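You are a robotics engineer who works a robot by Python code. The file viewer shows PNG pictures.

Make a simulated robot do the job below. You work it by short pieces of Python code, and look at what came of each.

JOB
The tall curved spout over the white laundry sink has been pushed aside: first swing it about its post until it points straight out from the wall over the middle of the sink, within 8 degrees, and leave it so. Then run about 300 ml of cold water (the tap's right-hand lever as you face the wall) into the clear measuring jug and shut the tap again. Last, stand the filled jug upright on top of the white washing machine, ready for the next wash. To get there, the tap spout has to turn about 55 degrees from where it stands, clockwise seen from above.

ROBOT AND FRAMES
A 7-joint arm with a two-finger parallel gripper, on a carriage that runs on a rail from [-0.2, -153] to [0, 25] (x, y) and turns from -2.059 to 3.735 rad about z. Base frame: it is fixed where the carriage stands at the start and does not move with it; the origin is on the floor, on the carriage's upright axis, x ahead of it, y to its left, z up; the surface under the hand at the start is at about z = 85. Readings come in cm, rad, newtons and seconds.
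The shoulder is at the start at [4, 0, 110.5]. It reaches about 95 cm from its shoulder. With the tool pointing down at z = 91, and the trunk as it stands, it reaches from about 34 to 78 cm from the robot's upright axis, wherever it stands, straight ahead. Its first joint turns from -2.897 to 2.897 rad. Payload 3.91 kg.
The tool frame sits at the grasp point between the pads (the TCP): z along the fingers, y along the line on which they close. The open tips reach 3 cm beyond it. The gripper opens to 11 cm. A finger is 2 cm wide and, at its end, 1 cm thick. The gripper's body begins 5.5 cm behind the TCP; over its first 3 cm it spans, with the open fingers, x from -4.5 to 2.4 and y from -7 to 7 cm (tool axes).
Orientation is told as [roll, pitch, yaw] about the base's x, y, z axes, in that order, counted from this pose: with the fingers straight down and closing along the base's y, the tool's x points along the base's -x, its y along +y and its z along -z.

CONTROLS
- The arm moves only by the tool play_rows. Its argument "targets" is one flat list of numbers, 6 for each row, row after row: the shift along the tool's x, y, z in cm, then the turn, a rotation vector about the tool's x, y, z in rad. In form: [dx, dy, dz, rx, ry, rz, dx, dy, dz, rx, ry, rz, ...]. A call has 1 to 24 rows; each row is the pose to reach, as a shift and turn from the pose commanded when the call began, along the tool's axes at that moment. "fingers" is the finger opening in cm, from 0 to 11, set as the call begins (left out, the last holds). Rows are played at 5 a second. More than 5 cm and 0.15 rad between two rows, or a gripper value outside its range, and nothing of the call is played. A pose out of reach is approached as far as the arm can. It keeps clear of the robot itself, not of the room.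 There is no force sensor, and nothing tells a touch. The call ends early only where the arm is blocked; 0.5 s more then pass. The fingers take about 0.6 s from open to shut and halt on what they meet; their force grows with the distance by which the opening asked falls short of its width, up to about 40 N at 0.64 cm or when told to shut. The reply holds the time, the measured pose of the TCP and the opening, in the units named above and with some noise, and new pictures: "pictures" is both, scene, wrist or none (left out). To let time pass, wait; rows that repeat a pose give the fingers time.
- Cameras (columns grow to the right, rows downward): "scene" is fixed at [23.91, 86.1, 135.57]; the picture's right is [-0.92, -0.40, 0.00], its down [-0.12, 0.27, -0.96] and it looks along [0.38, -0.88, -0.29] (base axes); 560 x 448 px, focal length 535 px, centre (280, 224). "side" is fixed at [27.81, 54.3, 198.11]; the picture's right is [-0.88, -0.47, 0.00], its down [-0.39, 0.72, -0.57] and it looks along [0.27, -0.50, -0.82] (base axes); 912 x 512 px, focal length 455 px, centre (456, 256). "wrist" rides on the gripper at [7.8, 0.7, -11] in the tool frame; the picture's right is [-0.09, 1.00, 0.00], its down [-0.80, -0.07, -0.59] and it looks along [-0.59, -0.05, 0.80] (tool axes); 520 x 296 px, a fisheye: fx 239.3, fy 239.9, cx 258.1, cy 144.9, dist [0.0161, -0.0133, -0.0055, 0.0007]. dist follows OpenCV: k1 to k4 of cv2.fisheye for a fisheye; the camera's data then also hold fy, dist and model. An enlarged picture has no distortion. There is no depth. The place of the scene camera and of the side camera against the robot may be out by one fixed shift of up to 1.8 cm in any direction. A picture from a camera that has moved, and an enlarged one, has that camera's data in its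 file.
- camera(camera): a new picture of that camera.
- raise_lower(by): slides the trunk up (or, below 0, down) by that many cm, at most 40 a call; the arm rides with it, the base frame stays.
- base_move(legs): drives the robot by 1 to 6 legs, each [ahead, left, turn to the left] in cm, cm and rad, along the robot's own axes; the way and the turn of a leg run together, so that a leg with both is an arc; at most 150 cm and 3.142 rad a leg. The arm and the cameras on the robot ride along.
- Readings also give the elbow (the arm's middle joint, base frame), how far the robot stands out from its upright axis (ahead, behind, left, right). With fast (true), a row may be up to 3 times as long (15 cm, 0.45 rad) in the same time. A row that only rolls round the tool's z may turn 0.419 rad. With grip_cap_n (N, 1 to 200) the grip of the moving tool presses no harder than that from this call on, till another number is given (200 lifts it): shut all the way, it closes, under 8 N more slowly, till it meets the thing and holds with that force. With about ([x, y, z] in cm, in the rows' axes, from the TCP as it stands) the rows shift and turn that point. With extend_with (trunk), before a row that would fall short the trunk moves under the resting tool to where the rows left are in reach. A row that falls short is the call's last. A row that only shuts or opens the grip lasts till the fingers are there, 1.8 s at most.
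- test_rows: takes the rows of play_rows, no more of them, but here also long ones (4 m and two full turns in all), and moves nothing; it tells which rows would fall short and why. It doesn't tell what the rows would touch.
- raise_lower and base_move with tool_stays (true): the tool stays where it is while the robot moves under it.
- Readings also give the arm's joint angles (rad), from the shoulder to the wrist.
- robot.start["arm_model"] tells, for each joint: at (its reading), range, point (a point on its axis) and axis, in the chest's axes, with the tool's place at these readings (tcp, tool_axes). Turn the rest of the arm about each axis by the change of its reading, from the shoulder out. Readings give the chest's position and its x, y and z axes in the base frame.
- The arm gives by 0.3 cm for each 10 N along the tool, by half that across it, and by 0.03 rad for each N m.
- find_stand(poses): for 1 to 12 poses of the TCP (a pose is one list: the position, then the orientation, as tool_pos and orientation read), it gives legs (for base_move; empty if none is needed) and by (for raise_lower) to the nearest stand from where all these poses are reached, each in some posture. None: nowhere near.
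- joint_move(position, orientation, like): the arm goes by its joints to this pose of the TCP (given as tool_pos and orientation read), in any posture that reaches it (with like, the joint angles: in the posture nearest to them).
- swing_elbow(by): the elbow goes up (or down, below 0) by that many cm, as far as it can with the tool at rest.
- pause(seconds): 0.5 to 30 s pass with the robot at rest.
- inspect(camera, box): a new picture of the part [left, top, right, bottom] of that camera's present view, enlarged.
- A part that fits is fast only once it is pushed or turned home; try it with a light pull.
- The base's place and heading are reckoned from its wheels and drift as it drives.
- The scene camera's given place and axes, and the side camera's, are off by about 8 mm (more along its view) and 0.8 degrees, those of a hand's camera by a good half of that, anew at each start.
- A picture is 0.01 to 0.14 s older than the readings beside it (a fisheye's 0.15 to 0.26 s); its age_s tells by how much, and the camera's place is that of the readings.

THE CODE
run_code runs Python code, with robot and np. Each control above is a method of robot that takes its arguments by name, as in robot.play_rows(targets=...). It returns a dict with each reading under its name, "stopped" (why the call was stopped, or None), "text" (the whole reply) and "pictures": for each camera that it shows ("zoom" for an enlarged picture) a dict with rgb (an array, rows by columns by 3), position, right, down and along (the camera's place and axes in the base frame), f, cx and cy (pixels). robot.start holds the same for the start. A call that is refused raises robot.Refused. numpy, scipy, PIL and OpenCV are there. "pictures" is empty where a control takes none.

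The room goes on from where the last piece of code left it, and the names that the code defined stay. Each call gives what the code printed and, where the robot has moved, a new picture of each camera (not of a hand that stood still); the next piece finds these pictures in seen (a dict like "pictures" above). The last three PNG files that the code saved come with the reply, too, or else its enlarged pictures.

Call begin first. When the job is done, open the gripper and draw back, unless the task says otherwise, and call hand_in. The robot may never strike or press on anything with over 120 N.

Request:
begin()

```text
The code runs in /workdir/runs/start0.
t: 0.0
tool_pos: [38.15, -25.28, 133.33]
orientation: [-0.001, -0.003, -0.001]
opening: 10.98
joint angles: [1.134, 0.093, 0.546, 1.436, -0.047, 1.625, -0.592]
elbow: [8.54, -5.24, 147.93]
trunk travel left (down, up): [-55.0, 4.0]
robot x, y, heading: [0.16, -0.07, -0.003]
stands out: [43.6, 20.9, 46.0, 174.1]
chest position: [0.07, 0.04, 110.47]
chest axes: [[1.0, 0.0, 0.0], [0.0, 1.0, 0.0], [0.0, 0.0, 1.0]]
at 0 s; pictures: scene, wrist, side
```

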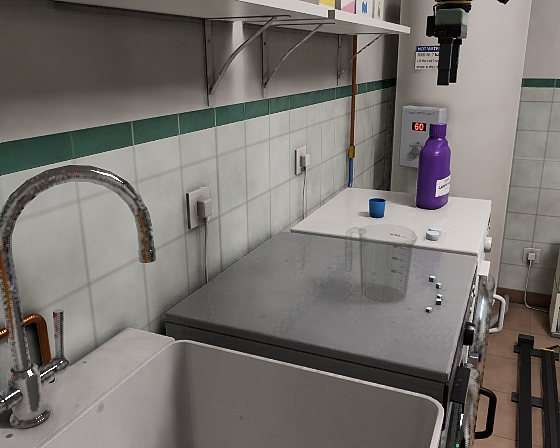

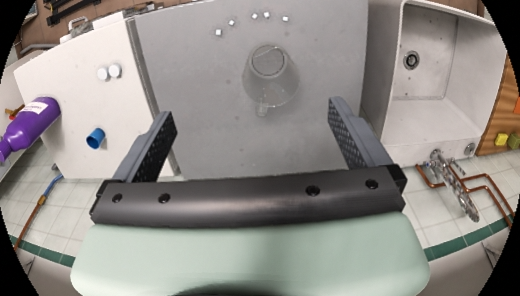

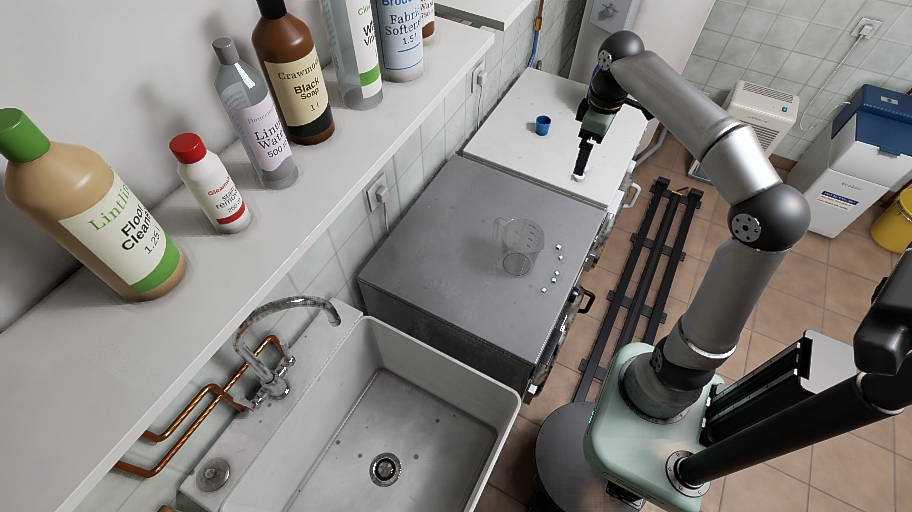

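```python
import json
s=robot.start
for k,v in s.items():
    if k=='pictures':
        for c,p in v.items():
            print(c,{kk:(vv if kk!='rgb' else vv.shape) for kk,vv in p.items()})
    else: print(k,v)
from PIL import Image
def save(p,name,scale=1):
    im=Image.fromarray(np.asarray(p['rgb'] if isinstance(p,dict) else p).astype(np.uint8))
    if scale!=1: im=im.resize((int(im.width*scale),int(im.height*scale)),Image.LANCZOS)
    im.save(name)
r1=robot.inspect(camera='scene',box=[0,150,200,448]); save(r1['pictures']['zoom'],'a.png')
r2=robot.inspect(camera='side',box=[200,270,380,430]); save(r2['pictures']['zoom'],'b.png')
r3=robot.inspect(camera='scene',box=[320,200,460,320]); save(r3['pictures']['zoom'],'c.png')
for r in (r1,r2,r3): print({kk:(vv if kk!='rgb' else vv.shape) for kk,vv in r['pictures']['zoom'].items()})
print(r1['text'])
```

```text
stopped None
text t: 0.0
tool_pos: [38.15, -25.28, 133.33]
orientation: [-0.001, -0.003, -0.001]
opening: 10.98
joint angles: [1.134, 0.093, 0.546, 1.436, -0.047, 1.625, -0.592]
elbow: [8.54, -5.24, 147.93]
trunk travel left (down, up): [-55.0, 4.0]
robot x, y, heading: [0.16, -0.07, -0.003]
stands out: [43.6, 20.9, 46.0, 174.1]
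chest position: [0.07, 0.04, 110.47]
chest axes: [[1.0, 0.0, 0.0], [0.0, 1.0, 0.0], [0.0, 0.0, 1.0]]
t 0.0
tool_pos [38.15, -25.28, 133.33]
orientation [-0.001, -0.003, -0.001]
opening 10.98
joint angles [1.134, 0.093, 0.546, 1.436, -0.047, 1.625, -0.592]
elbow [8.54, -5.24, 147.93]
trunk travel left (down, up) [-55.0, 4.0]
robot x, y, heading [0.16, -0.07, -0.003]
stands out [43.6, 20.9, 46.0, 174.1]
chest position [0.07, 0.04, 110.47]
chest axes [[1.0, 0.0, 0.0], [0.0, 1.0, 0.0], [0.0, 0.0, 1.0]]
scene {'position': array([ 23.91,  86.1 , 135.57]), 'right': array([-0.9163, -0.4005,  0.    ]), 'down': array([-0.1172,  0.2682, -0.9562]), 'along': array([ 0.383 , -0.8761, -0.2927]), 'f': 535.1, 'cx': 280.0, 'cy': 224.0, 'age_s': 0.121, 'rgb': (448, 560, 3)}
wrist {'position': array([ 30.3 , -24.57, 144.3 ]), 'right': array([ 8.840e-02,  9.961e-01, -3.000e-04]), 'down': array([ 0.8009, -0.0709,  0.5946]), 'along': array([ 0.5923, -0.0529, -0.804 ]), 'f': 239.3, 'cx': 258.1, 'cy': 144.9, 'fy': 239.9, 'dist': array([ 0.0161, -0.0133, -0.0055,  0.0007]), 'model': 'fisheye', 'age_s': 0.209, 'rgb': (296, 520, 3)}
side {'position': array([ 27.81,  54.3 , 198.11]), 'right': array([-0.8811, -0.4729,  0.    ]), 'down': array([-0.3886,  0.724 , -0.5699]), 'along': array([ 0.2695, -0.5021, -0.8217]), 'f': 455.3, 'cx': 456.0, 'cy': 256.0, 'age_s': 0.123, 'rgb': (512, 912, 3)}
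arm_model {'at': [1.13429, 0.09198, 0.54629, 1.43623, -0.0473, 1.62577, -0.59132], 'range': [[-2.86234, 2.86234], [-1.46608, 2.05949], [-2.56563, 2.56563], [0.03491, 2.56563], [-2.86234, 2.86234], [-2.00713, 2.00713], [-3.00197, 3.00197]], 'point': [[4.0, 0.0, -16.0], [4.0, 0.0, 0.0], [4.44, -0.95, 11.35], [8.62, -5.25, 37.54], [17.88, -11.71, 41.95], [38.16, -25.36, 43.32], [38.16, -25.36, 36.32]], 'axis': [[0.0, 0.0, -1.0], [0.9063, 0.4227, 0.0], [0.0389, -0.0833, 0.9958], [0.5557, 0.83, 0.0477], [0.8282, -0.5577, 0.0557], [0.5585, 0.8295, 0.0005], [0.001, 0.0, -1.0]], 'slides': [False, False, False, False, False, False, False], 'tcp': [38.18, -25.36, 22.82], 'tool_axes': [[-1.0, 0.0012, -0.001], [0.0012, 1.0, 0.0], [0.001, 0.0, -1.0]]}
{'position': array([ 23.91,  86.1 , 135.57]), 'right': array([-0.9163, -0.4005,  0.    ]), 'down': array([-0.1172,  0.2682, -0.9562]), 'along': array([ 0.383 , -0.8761, -0.2927]), 'f': 804.5, 'cx': 420.9, 'cy': 111.2, 'age_s': 0.121, 'rgb': (448, 560, 3)}
{'position': array([ 27.81,  54.3 , 198.11]), 'right': array([-0.8811, -0.4729,  0.    ]), 'down': array([-0.3886,  0.724 , -0.5699]), 'along': array([ 0.2695, -0.5021, -0.8217]), 'f': 1456.9, 'cx': 987.2, 'cy': -44.8, 'age_s': 0.123, 'rgb': (512, 912, 3)}
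{'position': array([ 23.91,  86.1 , 135.57]), 'right': array([-0.9163, -0.4005,  0.    ]), 'down': array([-0.1172,  0.2682, -0.9562]), 'along': array([ 0.383 , -0.8761, -0.2927]), 'f': 1997.8, 'cx': -130.7, 'cy': 89.6, 'age_s': 0.121, 'rgb': (448, 560, 3)}
1.50 times; it has an f, cx and cy of its own
at 0 s; pictures: a.png, b.png, c.png
```

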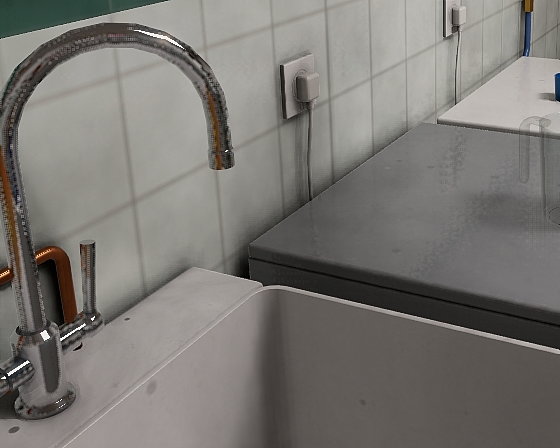

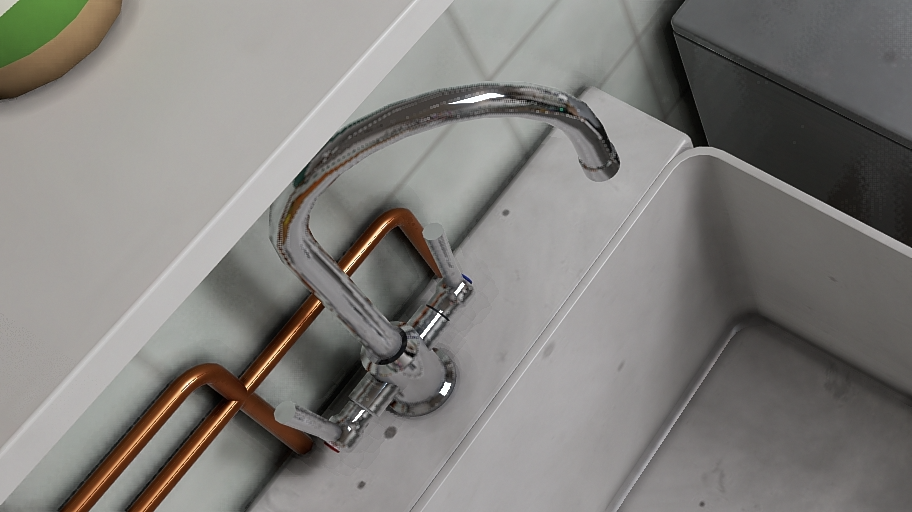

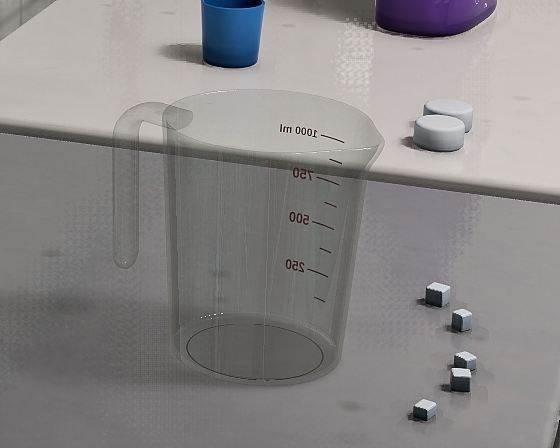

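```python
import cv2
from scipy.spatial.transform import Rotation as Rot
np.set_printoptions(precision=2,suppress=True,linewidth=150)
def ray(p,u,v):
    if p.get('model')=='fisheye':
        K=np.array([[p['f'],0,p['cx']],[0,p['fy'],p['cy']],[0,0,1.]])
        xy=cv2.fisheye.undistortPoints(np.array([[[u,v]]],float),K,np.array(p['dist'],float))[0,0]
    else:
        xy=[(u-p['cx'])/p['f'],(v-p['cy'])/p['f']]
    d=xy[0]*np.array(p['right'])+xy[1]*np.array(p['down'])+np.array(p['along'])
    return np.array(p['position'],float),d/np.linalg.norm(d)
def tri(*obs):
    A=np.zeros((3,3));b=np.zeros(3);rs=[ray(*o) for o in obs]
    for o,d in rs:
        M=np.eye(3)-np.outer(d,d);A+=M;b+=M@o
    X=np.linalg.solve(A,b)
    return X,[round(float(np.linalg.norm(np.cross(X-o,d))),2) for o,d in rs]
def onz(p,u,v,z):
    o,d=ray(p,u,v);return o+d*(z-o[2])/d[2]
def onax(p,u,v,ax,val):
    o,d=ray(p,u,v);return o+d*(val-o[ax])/d[ax]
def proj(p,X):
    X=np.atleast_2d(np.array(X,float))-np.array(p['position'])
    c=np.stack([X@np.array(p['right']),X@np.array(p['down']),X@np.array(p['along'])],1)
    if p.get('model')=='fisheye':
        r=np.hypot(c[:,0],c[:,1]);th=np.arctan2(r,c[:,2]);k=p['dist']
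        td=th*(1+k[0]*th**2+k[1]*th**4+k[2]*th**6+k[3]*th**8)
        return np.stack([p['f']*td*c[:,0]/r+p['cx'],p['fy']*td*c[:,1]/r+p['cy']],1)
    return np.stack([p['f']*c[:,0]/c[:,2]+p['cx'],p['f']*c[:,1]/c[:,2]+p['cy']],1)
A=r1['pictures']['zoom'];B=r2['pictures']['zoom'];C=r3['pictures']['zoom']
S0=s['pictures']['scene'];D0=s['pictures']['side'];W0=s['pictures']['wrist']
print('tip',tri((A,222,166),(B,601,170)))
print('cold lever top',tri((A,88,243),(B,433,231)))
print('cold hub',tri((A,92,322),(B,458,290)))
print('post collar',tri((A,34,330),(B,392,345)))
print('post base',tri((A,44,402),(B,421,382)))
print('sink corner',tri((A,193,267),(B,592,87)))
print('sink corner2',tri((A,263,284),(B,690,137)))
print('grey corner',tri((A,249,245),(B,672,20)))
print('jug bottom',tri((C,256,348),(D0,517,264),(W0,268,62)))
print('blue cup',tri((S0,377,201),(D0,543,121),(W0,92,141)))
r4=robot.inspect(camera='side',box=[470,195,590,305]); save(r4['pictures']['zoom'],'a.png')
r5=robot.inspect(camera='wrist',box=[200,10,340,130]); save(r5['pictures']['zoom'],'b.png')
r6=robot.inspect(camera='side',box=[440,50,680,230]); save(r6['pictures']['zoom'],'c.png')
```

```text
tip (array([ 71.63,  27.02, 107.7 ]), [0.72, 0.72])
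cold lever top (array([ 82.75,  34.41, 100.61]), [0.85, 0.85])
cold hub (array([82.34, 35.65, 92.68]), [0.92, 0.92])
post collar (array([82.7 , 41.67, 95.14]), [0.76, 0.76])
post base (array([82.75, 41.91, 87.57]), [0.86, 0.86])
sink corner (array([86.96, 14.95, 87.64]), [0.78, 0.78])
sink corner2 (array([76.63, 14.93, 87.57]), [0.84, 0.84])
grey corner (array([85.21,  5.67, 86.8 ]), [0.82, 0.82])
jug bottom (array([ 47.43, -22.74,  85.28]), [1.23, 1.72, 1.17])
blue cup (array([ 62.61, -79.34,  91.86]), [0.55, 1.61, 1.13])
at 0 s; pictures: a.png, b.png, c.png
```

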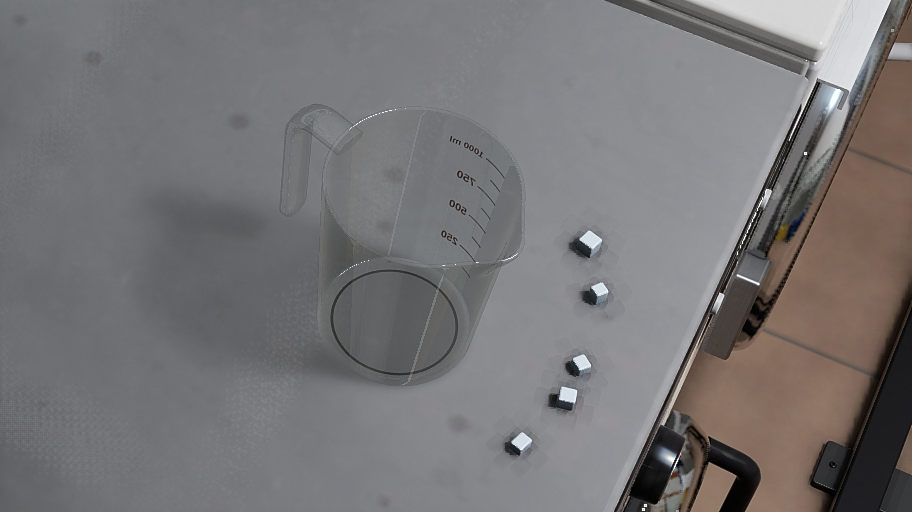

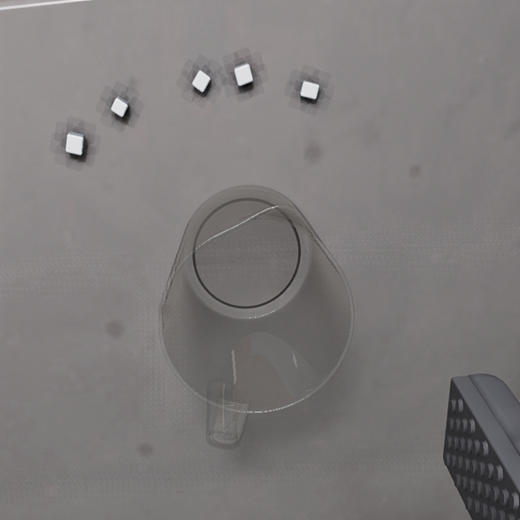

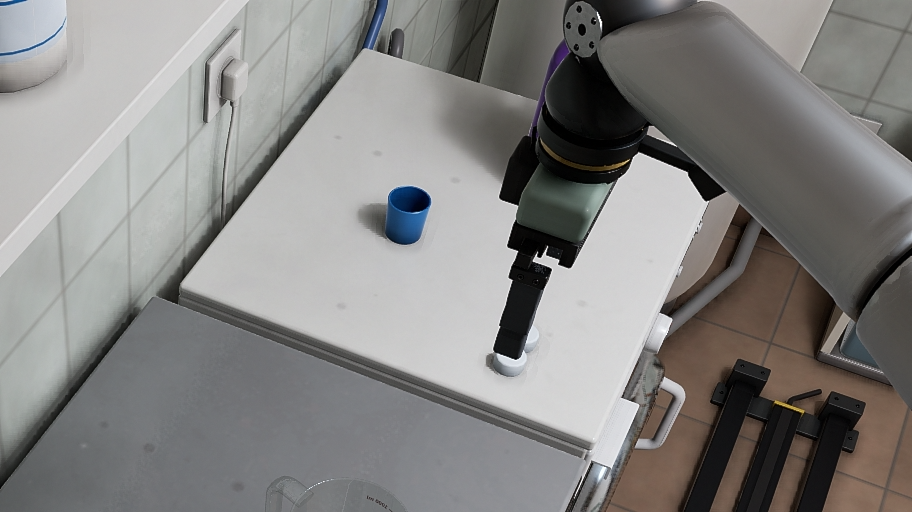

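```python
print('shelf corner top',tri((S0,410,27),(D0,494,33)))
for uv in [(494,33),(300,250),(60,508)]: print('shelf edge',onz(D0,*uv,148))
for uv in [(368,316),(521,395),(478,505),(330,299),(178,490),(230,505)]: print('sink rim',onz(D0,*uv,87.5))
print('drain',tri((D0,385,469),(W0,411,61)))
print('floor corner',tri((D0,381,369),(W0,393,92)))
for uv in [(357,276),(455,154),(606,208),(535,364)]: print('grey',onz(D0,*uv,86))
for uv in [(463,152),(529,67),(597,205),(650,120)]: print('white',onz(D0,*uv,86))
R0=np.diag([-1.,1,-1])
def RofO(o): return Rot.from_euler('xyz',o).as_matrix()@R0
def OofR(R): return Rot.from_matrix(R@R0.T).as_euler('xyz')
st={'p':np.array(s['tool_pos']),'R':RofO(s['orientation']),'last':s}
def upd(r):
    st['last']=r
    return r
def sync(r=None):
    r=r or st['last']; st['p']=np.array(r['tool_pos'],float); st['R']=RofO(r['orientation'])
def brief(r):
    print('t',r['t'],'pos',r['tool_pos'],'ori',r['orientation'],'open',r['opening'],'elbow',r['elbow'],'q',r['joint angles'],'stopped',r['stopped'])
def mkrows(poses):
    rows=[]
    for p,R in poses:
        rows+=list(st['R'].T@(np.array(p)-st['p']))+list(Rot.from_matrix(st['R'].T@R).as_rotvec())
    return [float(x) for x in rows]
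def interp(p0,Ra,p1,Rb,step,rstep):
    rv=Rot.from_matrix(Ra.T@Rb).as_rotvec()
    n=max(1,int(np.ceil(np.linalg.norm(p1-p0)/step)),int(np.ceil(np.linalg.norm(rv)/rstep)))
    return [(p0+(p1-p0)*i/n,Ra@Rot.from_rotvec(rv*i/n).as_matrix()) for i in range(1,n+1)]
def play(poses,quiet=False,**kw):
    r=None
    for i in range(0,len(poses),24):
        ch=poses[i:i+24]
        k=dict(kw)
        if i+24<len(poses): k.pop('pictures',None)
        r=upd(robot.play_rows(targets=mkrows(ch),**k))
        if r['stopped'] or np.linalg.norm(np.array(r['tool_pos'])-ch[-1][0])>1.0:
            print('!!! off',r['text']); sync(r); st['ok']=False; return r
        st['p'],st['R']=np.array(ch[-1][0],float),ch[-1][1]
    st['ok']=True
    if not quiet: brief(r)
    return r
def toR(o):
    if o is None: return st['R']
    o=np.array(o,float)
    return o if o.shape==(3,3) else RofO(o)
def goto(p=None,o=None,step=3.5,rstep=0.1,**kw):
    p=st['p'] if p is None else np.array(p,float)
    return play(interp(st['p'],st['R'],p,toR(o),step,rstep),**kw)
def test(poses):
    r=robot.test_rows(targets=mkrows([(np.array(p,float),toR(o)) for p,o in poses])); print(r['text']); return r
test([([45,0,130],[0,0,0]),([50,30,125],[0,0,0]),([50,42,115],[0,-0.4,0]),([55,42,80],[0,-0.2,0])]);
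```

```text
shelf corner top (array([ 54.76, -29.77, 145.19]), [9.24, 9.24])
shelf edge [ 63.49 -28.47 148.  ]
shelf edge [ 63.29  32.78 148.  ]
shelf edge [ 63.98  67.96 148.  ]
sink rim [75.74 15.41 87.5 ]
sink rim [30.6  15.58 87.5 ]
sink rim [29.22 41.71 87.5 ]
sink rim [88.03 16.04 87.5 ]
sink rim [88.12 70.05 87.5 ]
sink rim [76.05 66.85 87.5 ]
drain (array([58.51, 42.12, 50.53]), [0.17, 0.17])
floor corner (array([67.59, 22.41, 70.36]), [2.33, 2.33])
grey [86.6   5.65 86.  ]
grey [ 85.72 -52.84  86.  ]
grey [ 30.78 -53.78  86.  ]
grey [30.67  5.98 86.  ]
white [ 83.7  -55.09  86.  ]
white [  83.29 -114.01   86.  ]
white [ 33.75 -53.64  86.  ]
white [  29.56 -104.     86.  ]
every row is in reach
at 0 s; pictures: scene, wrist, side
```

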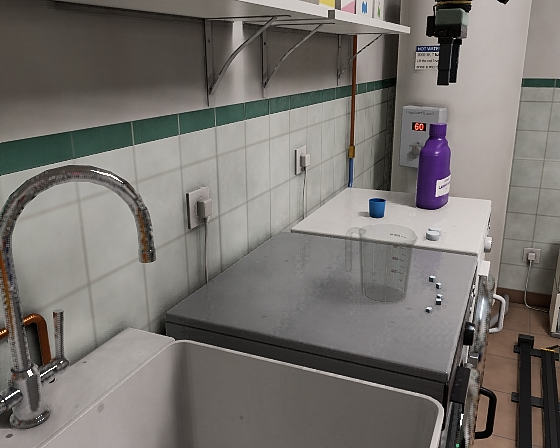

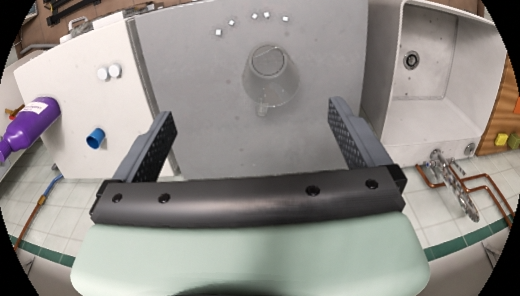

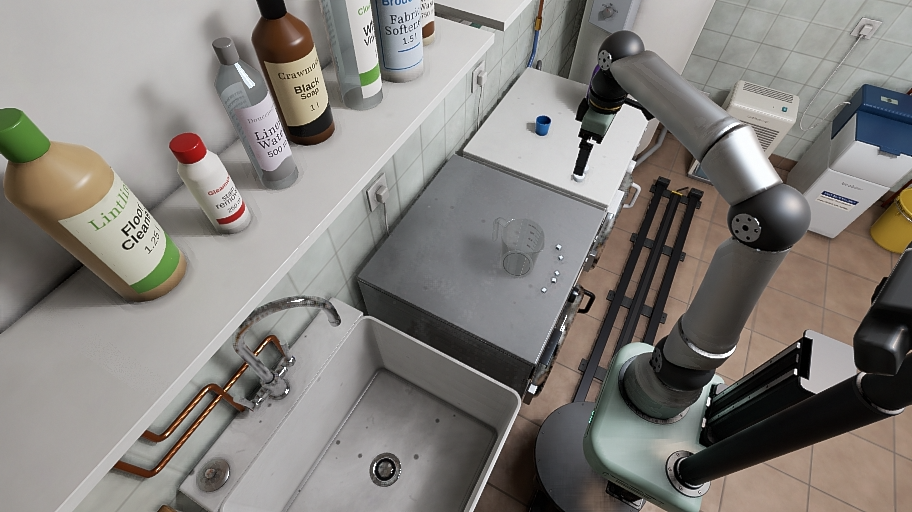

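```python
for uv in [(207,20),(264,26),(338,34)]: print('shelf back',onax(S0,*uv,0,88))
r=upd(robot.base_move(legs=[[0,23,0]])); print(r['text']); sync(r)
r=goto([42,20,128],[0,-0.3,0],pictures='wrist'); V1=r['pictures']['wrist']; save(V1,'a.png',2)
```

```text
shelf back [ 88.   -21.01 143.9 ]
shelf back [ 88.   -49.97 144.2 ]
shelf back [  88.   -113.82  144.79]
t: 1.9
tool_pos: [38.24, -2.21, 133.31]
orientation: [-0.001, -0.003, -0.001]
opening: 10.98
joint angles: [1.134, 0.093, 0.546, 1.436, -0.047, 1.625, -0.592]
elbow: [8.75, 18.01, 147.97]
trunk travel left (down, up): [-55.0, 4.0]
robot x, y, heading: [-0.23, 23.12, -0.002]
stands out: [43.6, 20.9, 24.3, 197.2]
chest position: [-0.07, 23.08, 110.41]
chest axes: [[1.0, 0.0, 0.0], [0.0, 1.0, -0.0002], [0.0, 0.0002, 1.0]]
t 4.4 pos [41.87, 20.03, 128.07] ori [-0.001, -0.295, -0.003] open 10.98 elbow [1.79, 31.25, 147.58] q [0.986, -0.293, 0.691, 1.904, 0.288, 1.189, -0.358] stopped None
at 4 s; pictures: scene, wrist, side, a.png
```

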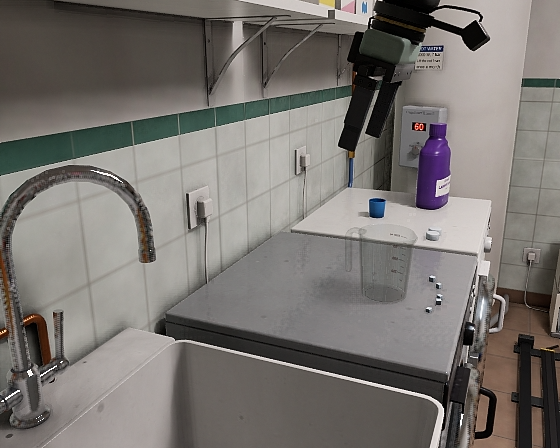

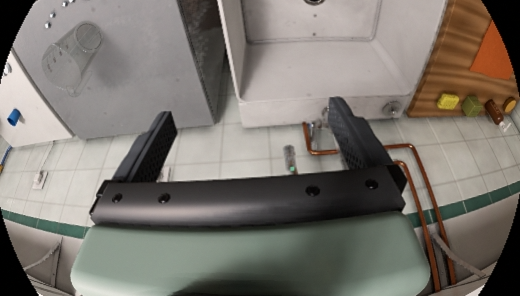

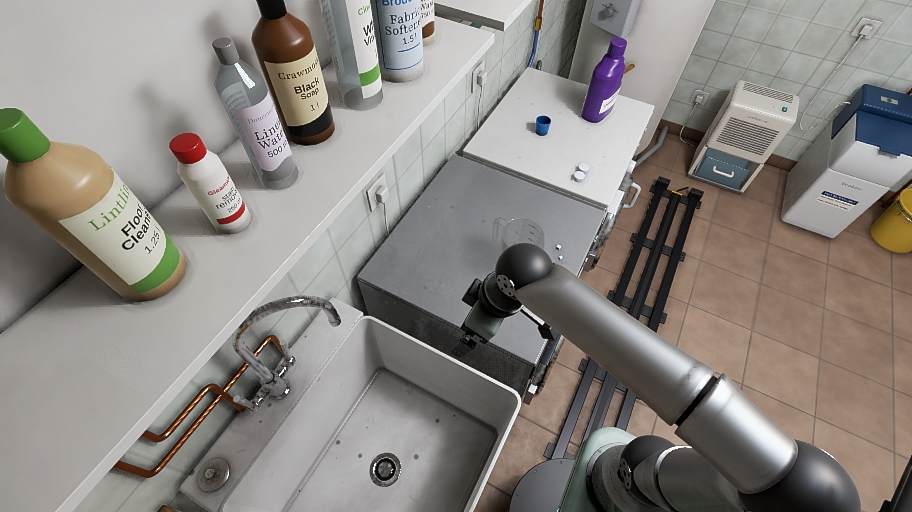

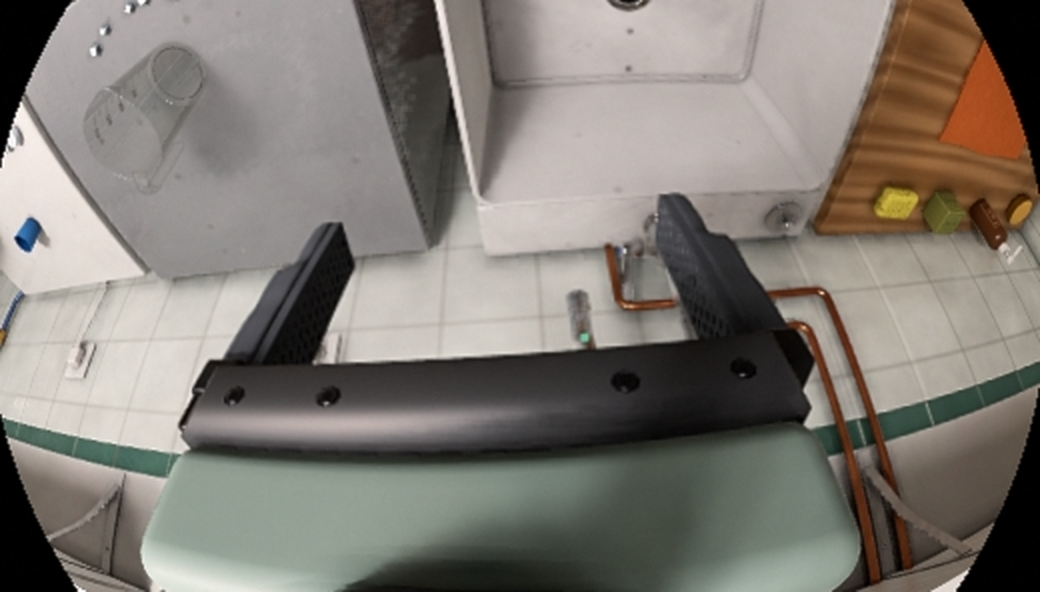

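```python
def zoom(cam,box,name=None):
    r=upd(robot.inspect(camera=cam,box=[float(b) for b in box])); p=r['pictures']['zoom']
    if name: save(p,name)
    return p
def zoomat(cam,X,half,name=None,ref=None):
    ref=ref or robot.camera(camera=cam)['pictures'][cam]
    u,v=proj(ref,X)[0]; H,Wd=ref['rgb'].shape[:2]
    hw=half*(Wd/H if cam!='wrist' else 1); hh=half
    u=np.clip(u,hw,Wd-hw); v=np.clip(v,hh,H-hh)
    return zoom(cam,[u-hw,v-hh,u+hw,v+hh],name)
r=goto([54,22,118],[0,-0.95,0.35],pictures='wrist'); V2=r['pictures']['wrist']
Z2=zoomat('wrist',[80,38,100],85,'a.png')
r=goto([54,42,118],[0,-0.95,0],pictures='wrist'); V3=r['pictures']['wrist']
Z3=zoomat('wrist',[80,38,100],85,'b.png')
r=goto([54,56,118],[0,-0.95,-0.3],pictures='wrist'); V4=r['pictures']['wrist']
Z4=zoomat('wrist',[80,38,100],85,'c.png')
```

```text
t 6.5 pos [53.98, 21.95, 117.98] ori [-0.001, -0.949, 0.355] open 10.98 elbow [7.64, 22.1, 148.83] q [0.649, 0.005, 0.449, 2.21, 1.454, 0.442, -1.787] stopped None
t 9.3 pos [53.92, 42.08, 117.92] ori [0.0, -0.95, 0.001] open 10.98 elbow [5.47, 36.42, 146.19] q [1.403, -0.323, 1.738, 2.117, 2.45, -0.12, -1.997] stopped None
t 10.8 pos [53.86, 55.93, 118.04] ori [0.005, -0.946, -0.303] open 10.98 elbow [7.32, 45.48, 141.49] q [1.569, -0.574, 2.119, 1.709, 2.608, -0.642, -1.717] stopped None
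at 11 s; pictures: scene, wrist, side, a.png, b.png, c.png
```

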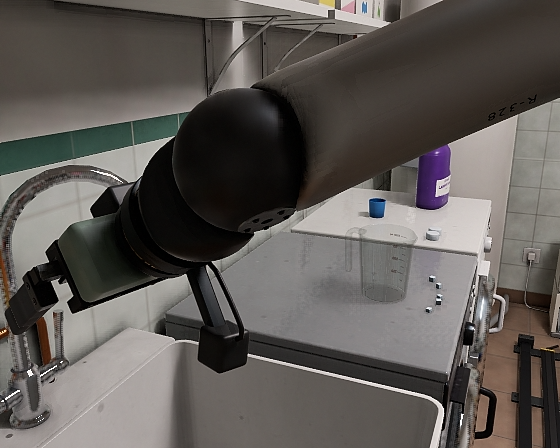

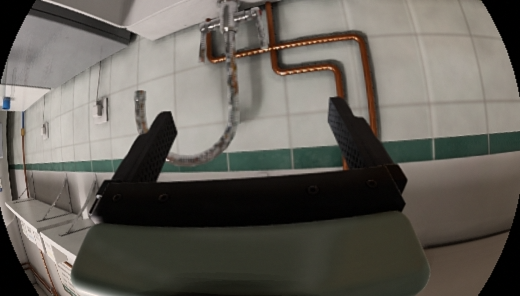

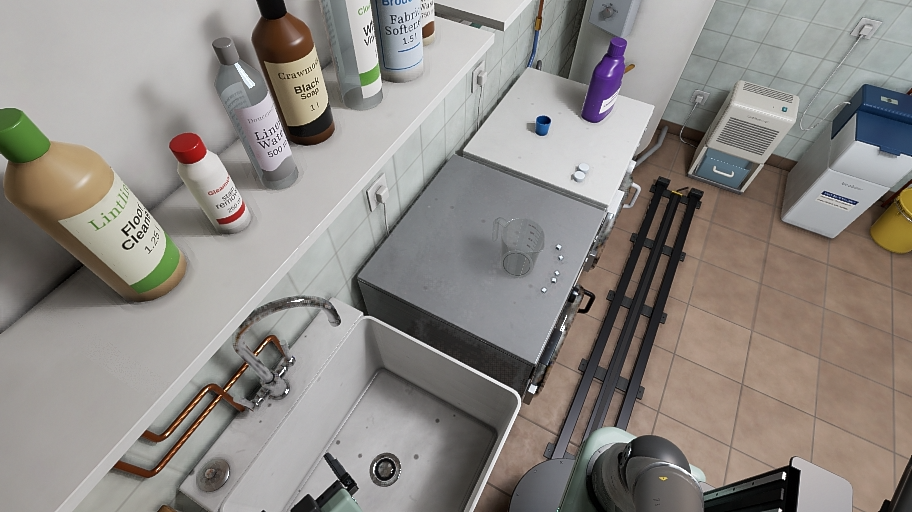

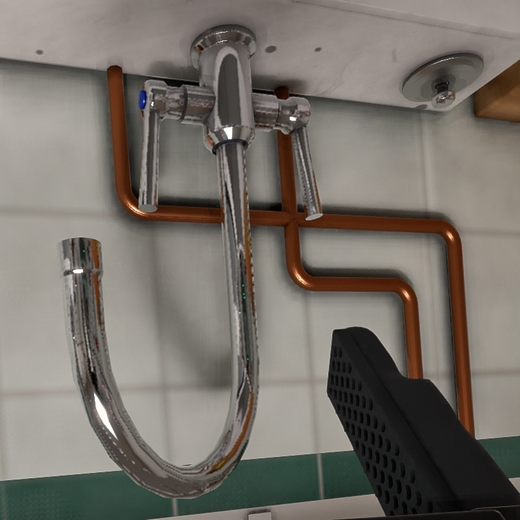

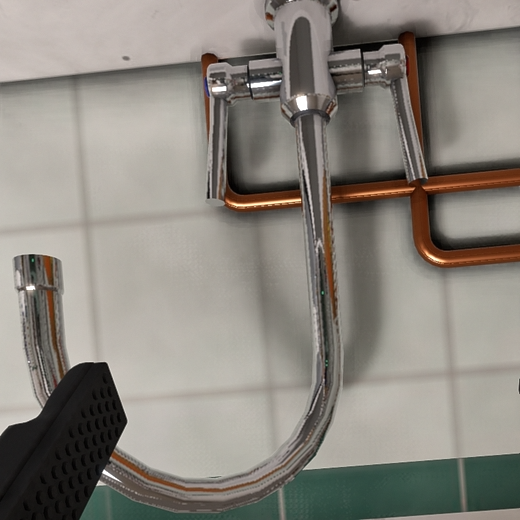

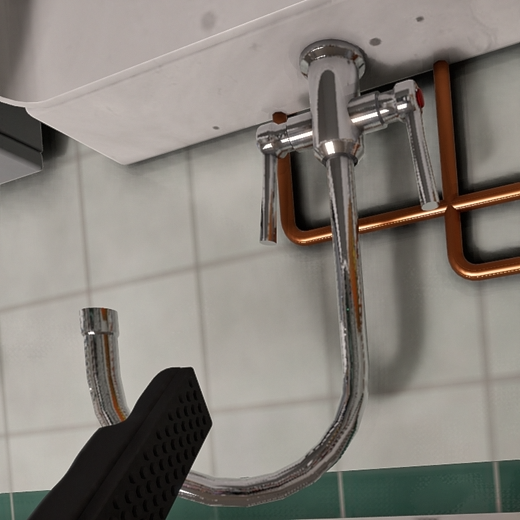

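```python
pts={
'tip':[(Z2,81,241),(Z3,37,258),(Z4,98,310),(A,222,166),(B,601,170)],
'coldtop':[(Z2,148,208),(Z3,215,198),(Z4,268,243),(A,88,243),(B,433,231)],
'hottop':[(Z2,314,216),(Z3,419,179),(Z4,430,206),(B,286,411)],
'collar':[(Z2,230,143),(Z3,310,114),(Z4,340,157),(A,34,329),(B,392,345)],
'coldhub':[(Z2,154,99),(Z3,221,81),(Z4,271,139),(A,92,322),(B,458,290)],
'hothub':[(Z2,295,112),(Z3,392,63),(Z4,406,100)],
'spot1':[(Z2,39,52),(Z3,126,58),(Z4,216,127),(B,505,212),(A,127,319)],
'spot2':[(Z2,270,48),(Z4,375,41),(B,390,432)],
'spot3':[(Z2,318,49),(Z4,419,19),(B,360,485)],
}
for k,o in pts.items():
    w=[x for x in o if x[0] is Z2 or x[0] is Z3 or x[0] is Z4]
    print(k,'wrist',*tri(*w),'| all',*tri(*o))
```

```text
tip wrist [ 73.57  24.93 106.58] [0.1, 0.11, 0.08] | all [ 72.69  25.63 106.78] [0.92, 0.13, 0.12, 0.66, 1.41]
coldtop wrist [84.6  32.75 99.76] [0.29, 0.3, 0.08] | all [83.81 33.26 99.91] [0.89, 0.23, 0.2, 0.71, 1.48]
hottop wrist [84.74 47.6  99.67] [0.28, 0.3, 0.12] | all [84.61 48.13 99.6 ] [0.71, 0.35, 0.61, 1.48]
collar wrist [84.73 40.17 94.15] [0.25, 0.17, 0.13] | all [83.92 40.57 94.35] [0.87, 0.26, 0.17, 0.66, 1.46]
coldhub wrist [84.59 33.87 91.23] [0.34, 0.19, 0.18] | all [83.67 34.37 91.57] [0.96, 0.23, 0.06, 0.83, 1.58]
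hothub wrist [84.59 46.3  91.18] [0.22, 0.2, 0.12] | all [84.59 46.3  91.18] [0.22, 0.2, 0.12]
spot1 wrist [88.07 25.75 86.43] [0.29, 0.12, 0.21] | all [87.1  26.41 86.81] [0.97, 0.3, 0.08, 1.57, 0.83]
spot2 wrist [84.32 44.11 86.28] [0.23, 0.23] | all [84.18 44.94 86.14] [0.87, 0.78, 1.48]
spot3 wrist [83.49 48.1  86.39] [0.23, 0.23] | all [83.48 48.98 86.16] [0.83, 0.89, 1.53]
at 11 s; pictures: none, as the robot has not moved
```

```python
POST=np.array([84.66,40.17]); TIP=np.array([73.57,24.93]); RAD=np.linalg.norm(TIP-POST); a0=np.arctan2(*(POST-TIP)[::-1]); print(RAD,a0,np.degrees(a0))
def sp(a,back=0,z=110.0,pitch=-1.15):
    R=RofO([0,pitch,a]); p=np.array([*(POST-RAD*np.array([np.cos(a),np.sin(a)])),z])
    return p-back*R[:,2],R
test([([54,30,118],[0,-0.95,0.1]),([58,14,116],[0,-1.1,0.8]),sp(a0,9),sp(a0),sp(a0/2),sp(0),sp(0,9)])
goto([54,30,118],[0,-0.95,0.1])
goto([58,14,116],[0,-1.1,0.8],fingers=7)
r=goto(*sp(a0,9),pictures='wrist'); V5=r['pictures']['wrist']
Z5=zoomat('wrist',[*TIP,108],85,'a.png')
print(proj(Z5,[[*TIP,106.58],[*POST,94.15],[84.6,32.75,99.76]]))
```

```text
18.847962754632132 0.9417269868677601 53.95698180109456
every row is in reach
t 13.2 pos [53.81, 29.82, 117.99] ori [-0.001, -0.95, 0.103] open 10.98 elbow [6.21, 27.25, 148.36] q [1.15, -0.108, 1.246, 2.25, 1.962, 0.07, -1.883] stopped None
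t 15.2 pos [57.79, 13.8, 115.93] ori [0.004, -1.098, 0.795] open 7.01 elbow [14.09, 5.82, 143.13] q [1.192, 0.482, 0.873, 1.906, 1.037, 0.782, -1.977] stopped None
t 16.5 pos [68.47, 18.24, 113.78] ori [0.009, -1.151, 0.934] open 7.01 elbow [24.39, 3.42, 136.48] q [0.871, 0.761, 0.784, 1.545, 0.862, 0.794, -1.854] stopped None
[[260.45 172.88]
 [262.58  19.71]
 [181.66  95.94]]
at 16 s; pictures: scene, wrist, side, a.png
```

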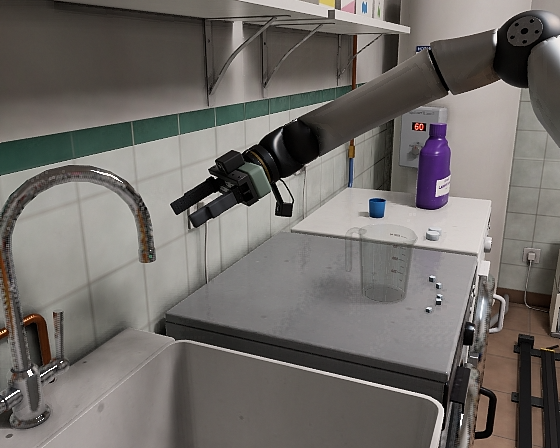

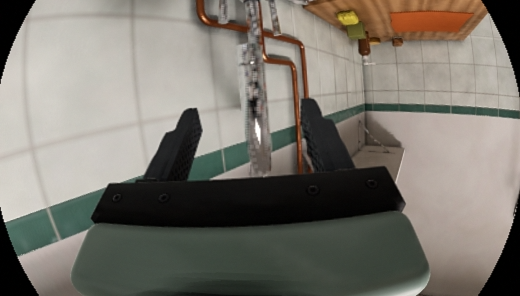

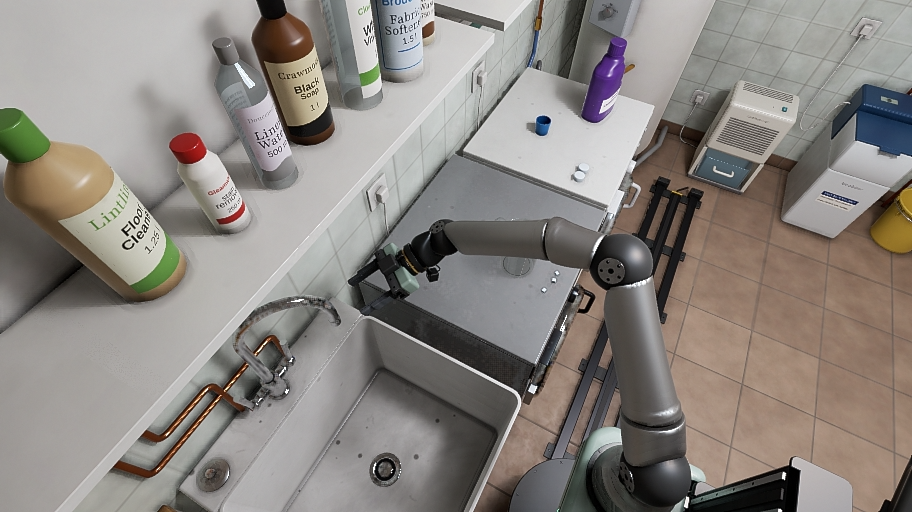

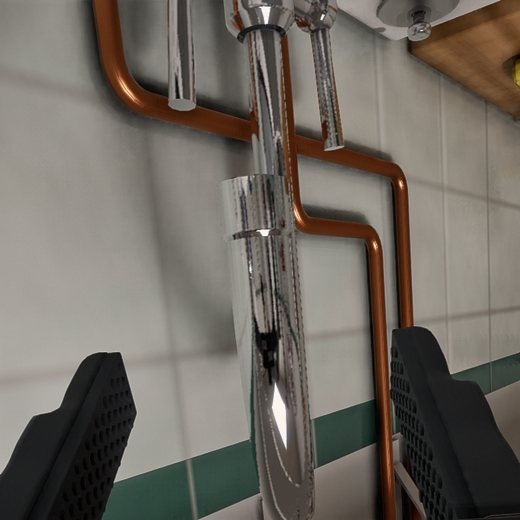

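```python
from scipy.optimize import least_squares
pts['tip'].append((Z5,256,181)); pts['collar'].append((Z5,264,31)); pts['coldtop'].append((Z5,181.5,104)); pts['hottop'].append((Z5,334.5,146))
def camtype(p):
    pos=np.array(p['position'])
    if np.linalg.norm(pos-S0['position'])<0.1: return 'scene'
    if np.linalg.norm(pos-D0['position'])<0.1: return 'side'
    return 'wrist'
# wrist corrections are in the axes of the full wrist camera; zooms of the fisheye are rotated, so keep the tool axes with each view
def tag(p,o): p['Rt']=RofO(o); return p
tag(Z2,[-0.001,-0.949,0.355]);tag(Z3,[0,-0.95,0.001]);tag(Z4,[0.005,-0.946,-0.303]);tag(Z5,[0.009,-1.151,0.934]);tag(V5,[0.009,-1.151,0.934]);tag(V1,[-0.001,-0.295,-0.003])
tag(V2,[-0.001,-0.949,0.355]);tag(V3,[0,-0.95,0.001]);tag(V4,[0.005,-0.946,-0.303])
CAL={'wrist':np.zeros(6),'scene':np.zeros(6),'side':np.zeros(6)}
def cor(p,cal=None):
    cal=cal or CAL; t=camtype(p); c=cal[t]; q=dict(p)
    F=p['Rt'] if t=='wrist' else np.eye(3)
    dR=Rot.from_rotvec(F@c[3:]).as_matrix()
    q['position']=np.array(p['position'])+F@c[:3]
    for k in('right','down','along'): q[k]=dR@np.array(p[k])
    return q
def BA(pts,verbose=True):
    names=list(pts); X0=np.array([tri(*pts[n])[0] for n in names])
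    def res(x):
        cal={'wrist':x[:6],'scene':x[6:12],'side':x[12:18]}; X=x[18:].reshape(-1,3); out=[]
        cache={}
        for n,Xi in zip(names,X):
            for p,u,v in pts[n]:
                if id(p) not in cache: cache[id(p)]=cor(p,cal)
                k=(id(p),u,v)
                if k not in RC:
                    o,d=ray(p,u,v); RC[k]=np.array([d@np.array(p[a]) for a in('right','down','along')])
                q=cache[id(p)]; dc=RC[k]; d=dc[0]*q['right']+dc[1]*q['down']+dc[2]*q['along']
                e=np.cross(Xi-q['position'],d); dist=np.linalg.norm(Xi-q['position'])
                out+=list(e/np.hypot(0.05,dist*1.3/p['f']))
        out+=list(x[:3]/0.3)+list(x[3:6]/0.006)+list(x[6:9]/1.3)+list(x[9:12]/0.01)+list(x[12:15]/1.3)+list(x[15:18]/0.01)
        return np.array(out)
    RC={}
    sol=least_squares(res,np.r_[np.zeros(18),X0.ravel()],loss='soft_l1',f_scale=2)
    x=sol.x; CAL.update({'wrist':x[:6],'scene':x[6:12],'side':x[12:18]})
    P=dict(zip(names,x[18:].reshape(-1,3)))
    if verbose:
        for k,c in CAL.items(): print(k,c[:3],np.degrees(c[3:]))
        for n in names: print(n,P[n],tri(*[(cor(p),u,v) for p,u,v in pts[n]])[1])
    return P
P=BA(pts)
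d=np.linalg.norm(P['tip']-Z5['position']); print('aerator dia',66*d/Z5['f'],'pipe',60*d/Z5['f'])
```

```text
wrist [ 0.1   0.41 -0.39] [-0.51  0.01 -0.36]
scene [ 0.67  0.31 -0.17] [ 0.19 -0.38  0.38]
side [ 0.3  -0.47  0.43] [-0.63  0.09  0.57]
tip [ 73.63  25.71 106.64] [0.09, 0.07, 0.08, 0.05, 0.09, 0.03]
coldtop [84.6  33.66 99.81] [0.14, 0.28, 0.12, 0.1, 0.06, 0.08]
hottop [84.45 48.58 99.75] [0.12, 0.25, 0.13, 0.04, 0.03]
collar [84.38 41.11 94.31] [0.1, 0.17, 0.08, 0.12, 0.21, 0.12]
coldhub [84.5  34.75 91.26] [0.12, 0.2, 0.07, 0.13, 0.04]
hothub [84.31 47.27 91.22] [0.04, 0.15, 0.13]
spot1 [88.26 26.6  86.29] [0.1, 0.07, 0.01, 0.03, 0.07]
spot2 [84.1  45.15 86.27] [0.04, 0.04, 0.07]
spot3 [83.27 49.19 86.36] [0.03, 0.11, 0.13]
aerator dia 2.4602368250903464 pipe 2.236578931900315
at 16 s; pictures: none, as the robot has not moved
```

```python
Rt=Z5['Rt']; tp=np.array([68.47,18.24,113.78])
for nm,q in (('raw',Z5),('cal',cor(Z5))):
    for uv in [(121,353),(136,410),(391,330),(389,387)]:
        o,d=ray(q,*uv); o=Rt.T@(o-tp); d=Rt.T@d
        print(nm,uv,o+d*(3-o[2])/d[2])
    print(Rt.T@(q['position']-tp))
print('tip in tool',Rt.T@(P['tip']-tp))
```

```text
raw (121, 353) [ 0.79 -3.86  3.  ]
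raw (136, 410) [-0.95 -3.87  3.  ]
raw (391, 330) [0.82 3.01 3.  ]
raw (389, 387) [-0.83  2.99  3.  ]
[  7.69   0.83 -11.04]
cal (121, 353) [ 0.69 -3.4   3.  ]
cal (136, 410) [-1.09 -3.4   3.  ]
cal (391, 330) [0.74 3.65 3.  ]
cal (389, 387) [-0.96  3.64  3.  ]
[  7.79   1.24 -11.43]
tip in tool [ 2.83  0.19 11.19]
at 16 s; pictures: none, as the robot has not moved
```

```python
POST=np.array([84.42,40.95]); TIP=P['tip'][:2]+np.array([0.05,-0.12]); RAD=np.linalg.norm(TIP-POST); a0=np.arctan2(*(POST-TIP)[::-1]); print(RAD,a0,np.degrees(a0))
goto(*sp(a0,6,z=110.3))
r=goto(*sp(a0,0,z=110.3),step=1.5)
r=goto(fingers=3.2); r=goto(pictures='wrist')
Z6=zoomat('wrist',st['p'],60,'a.png')
zoomat('scene',st['p'],50,'b.png',S0);zoomat('side',st['p'],45,'c.png',D0);
```

```text
18.748555376414444 0.9605179661367059 55.033625606122975
t 17.2 pos [70.3, 20.94, 112.71] ori [0.008, -1.15, 0.95] open 7.01 elbow [26.04, 4.35, 135.27] q [0.801, 0.801, 0.778, 1.506, 0.848, 0.759, -1.84] stopped None
t 18.4 pos [73.6, 25.64, 110.18] ori [0.013, -1.151, 0.948] open 7.01 elbow [29.69, 5.56, 132.58] q [0.681, 0.883, 0.764, 1.435, 0.84, 0.677, -1.826] stopped None
t 18.9 pos [73.43, 25.5, 110.1] ori [0.013, -1.151, 0.948] open 3.2 elbow [29.72, 5.47, 132.53] q [0.682, 0.881, 0.766, 1.436, 0.84, 0.677, -1.826] stopped None
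t 19.2 pos [73.42, 25.5, 110.11] ori [0.013, -1.151, 0.95] open 3.2 elbow [29.72, 5.47, 132.53] q [0.682, 0.881, 0.766, 1.436, 0.84, 0.677, -1.826] stopped None
at 19 s; pictures: scene, wrist, side, a.png, b.png, c.png
```

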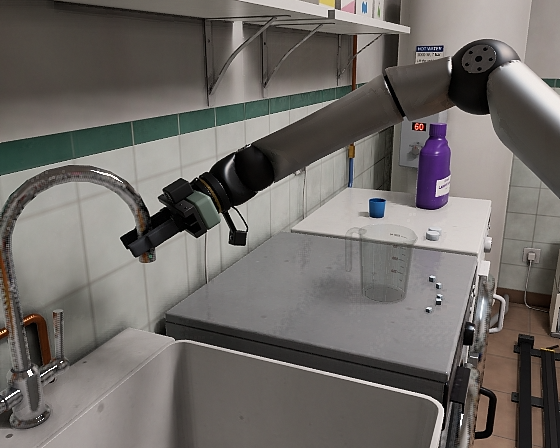

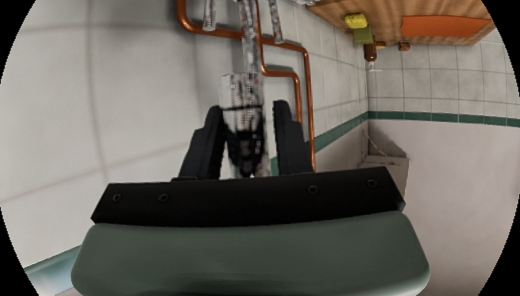

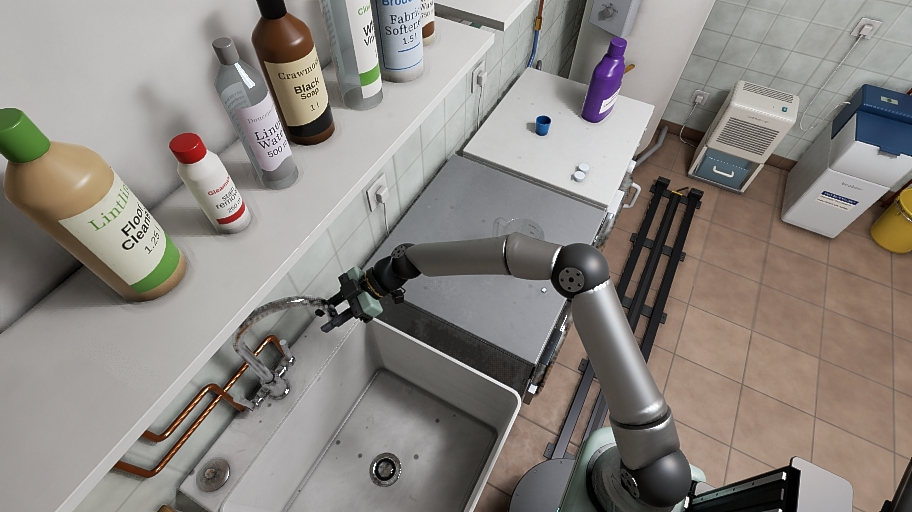

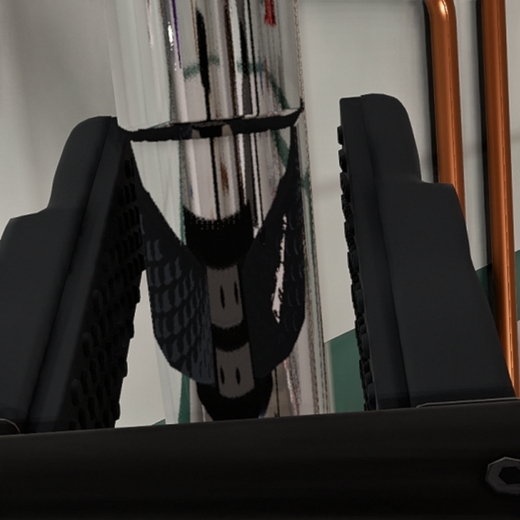

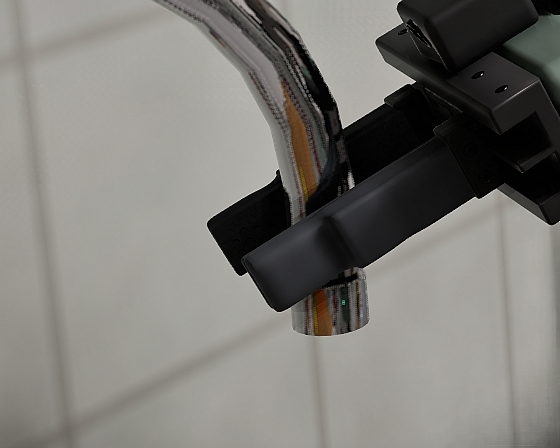

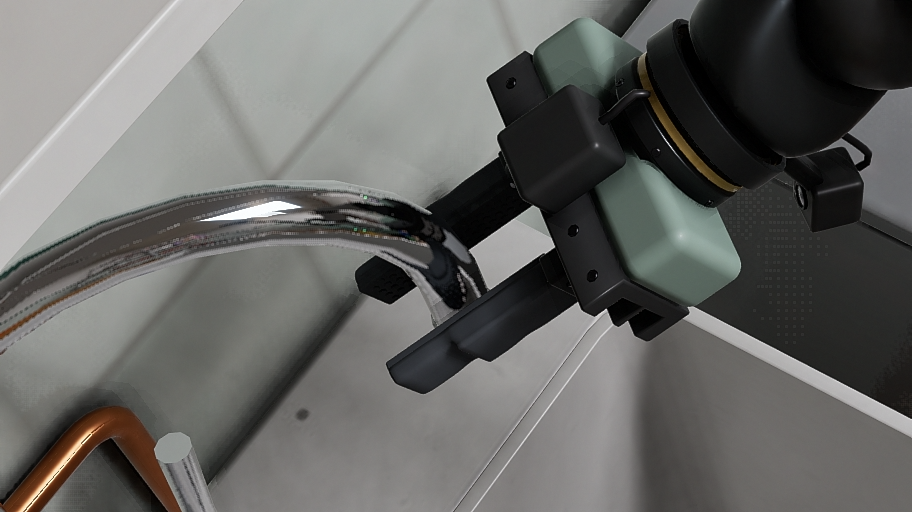

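```python
r=play([sp(a,0,z=110.3) for a in np.linspace(a0,0.48,14)[1:]])
zoomat('wrist',st['p'],60,'a.png');zoomat('side',st['p'],60,'c.png',D0);
```

```text
t 22.2 pos [67.69, 32.1, 110.23] ori [-0.003, -1.153, 0.482] open 3.2 elbow [27.74, -3.57, 122.63] q [0.953, 1.232, 1.538, 1.953, 0.88, -0.539, -2.004] stopped None
at 22 s; pictures: scene, wrist, side, a.png, c.png
```

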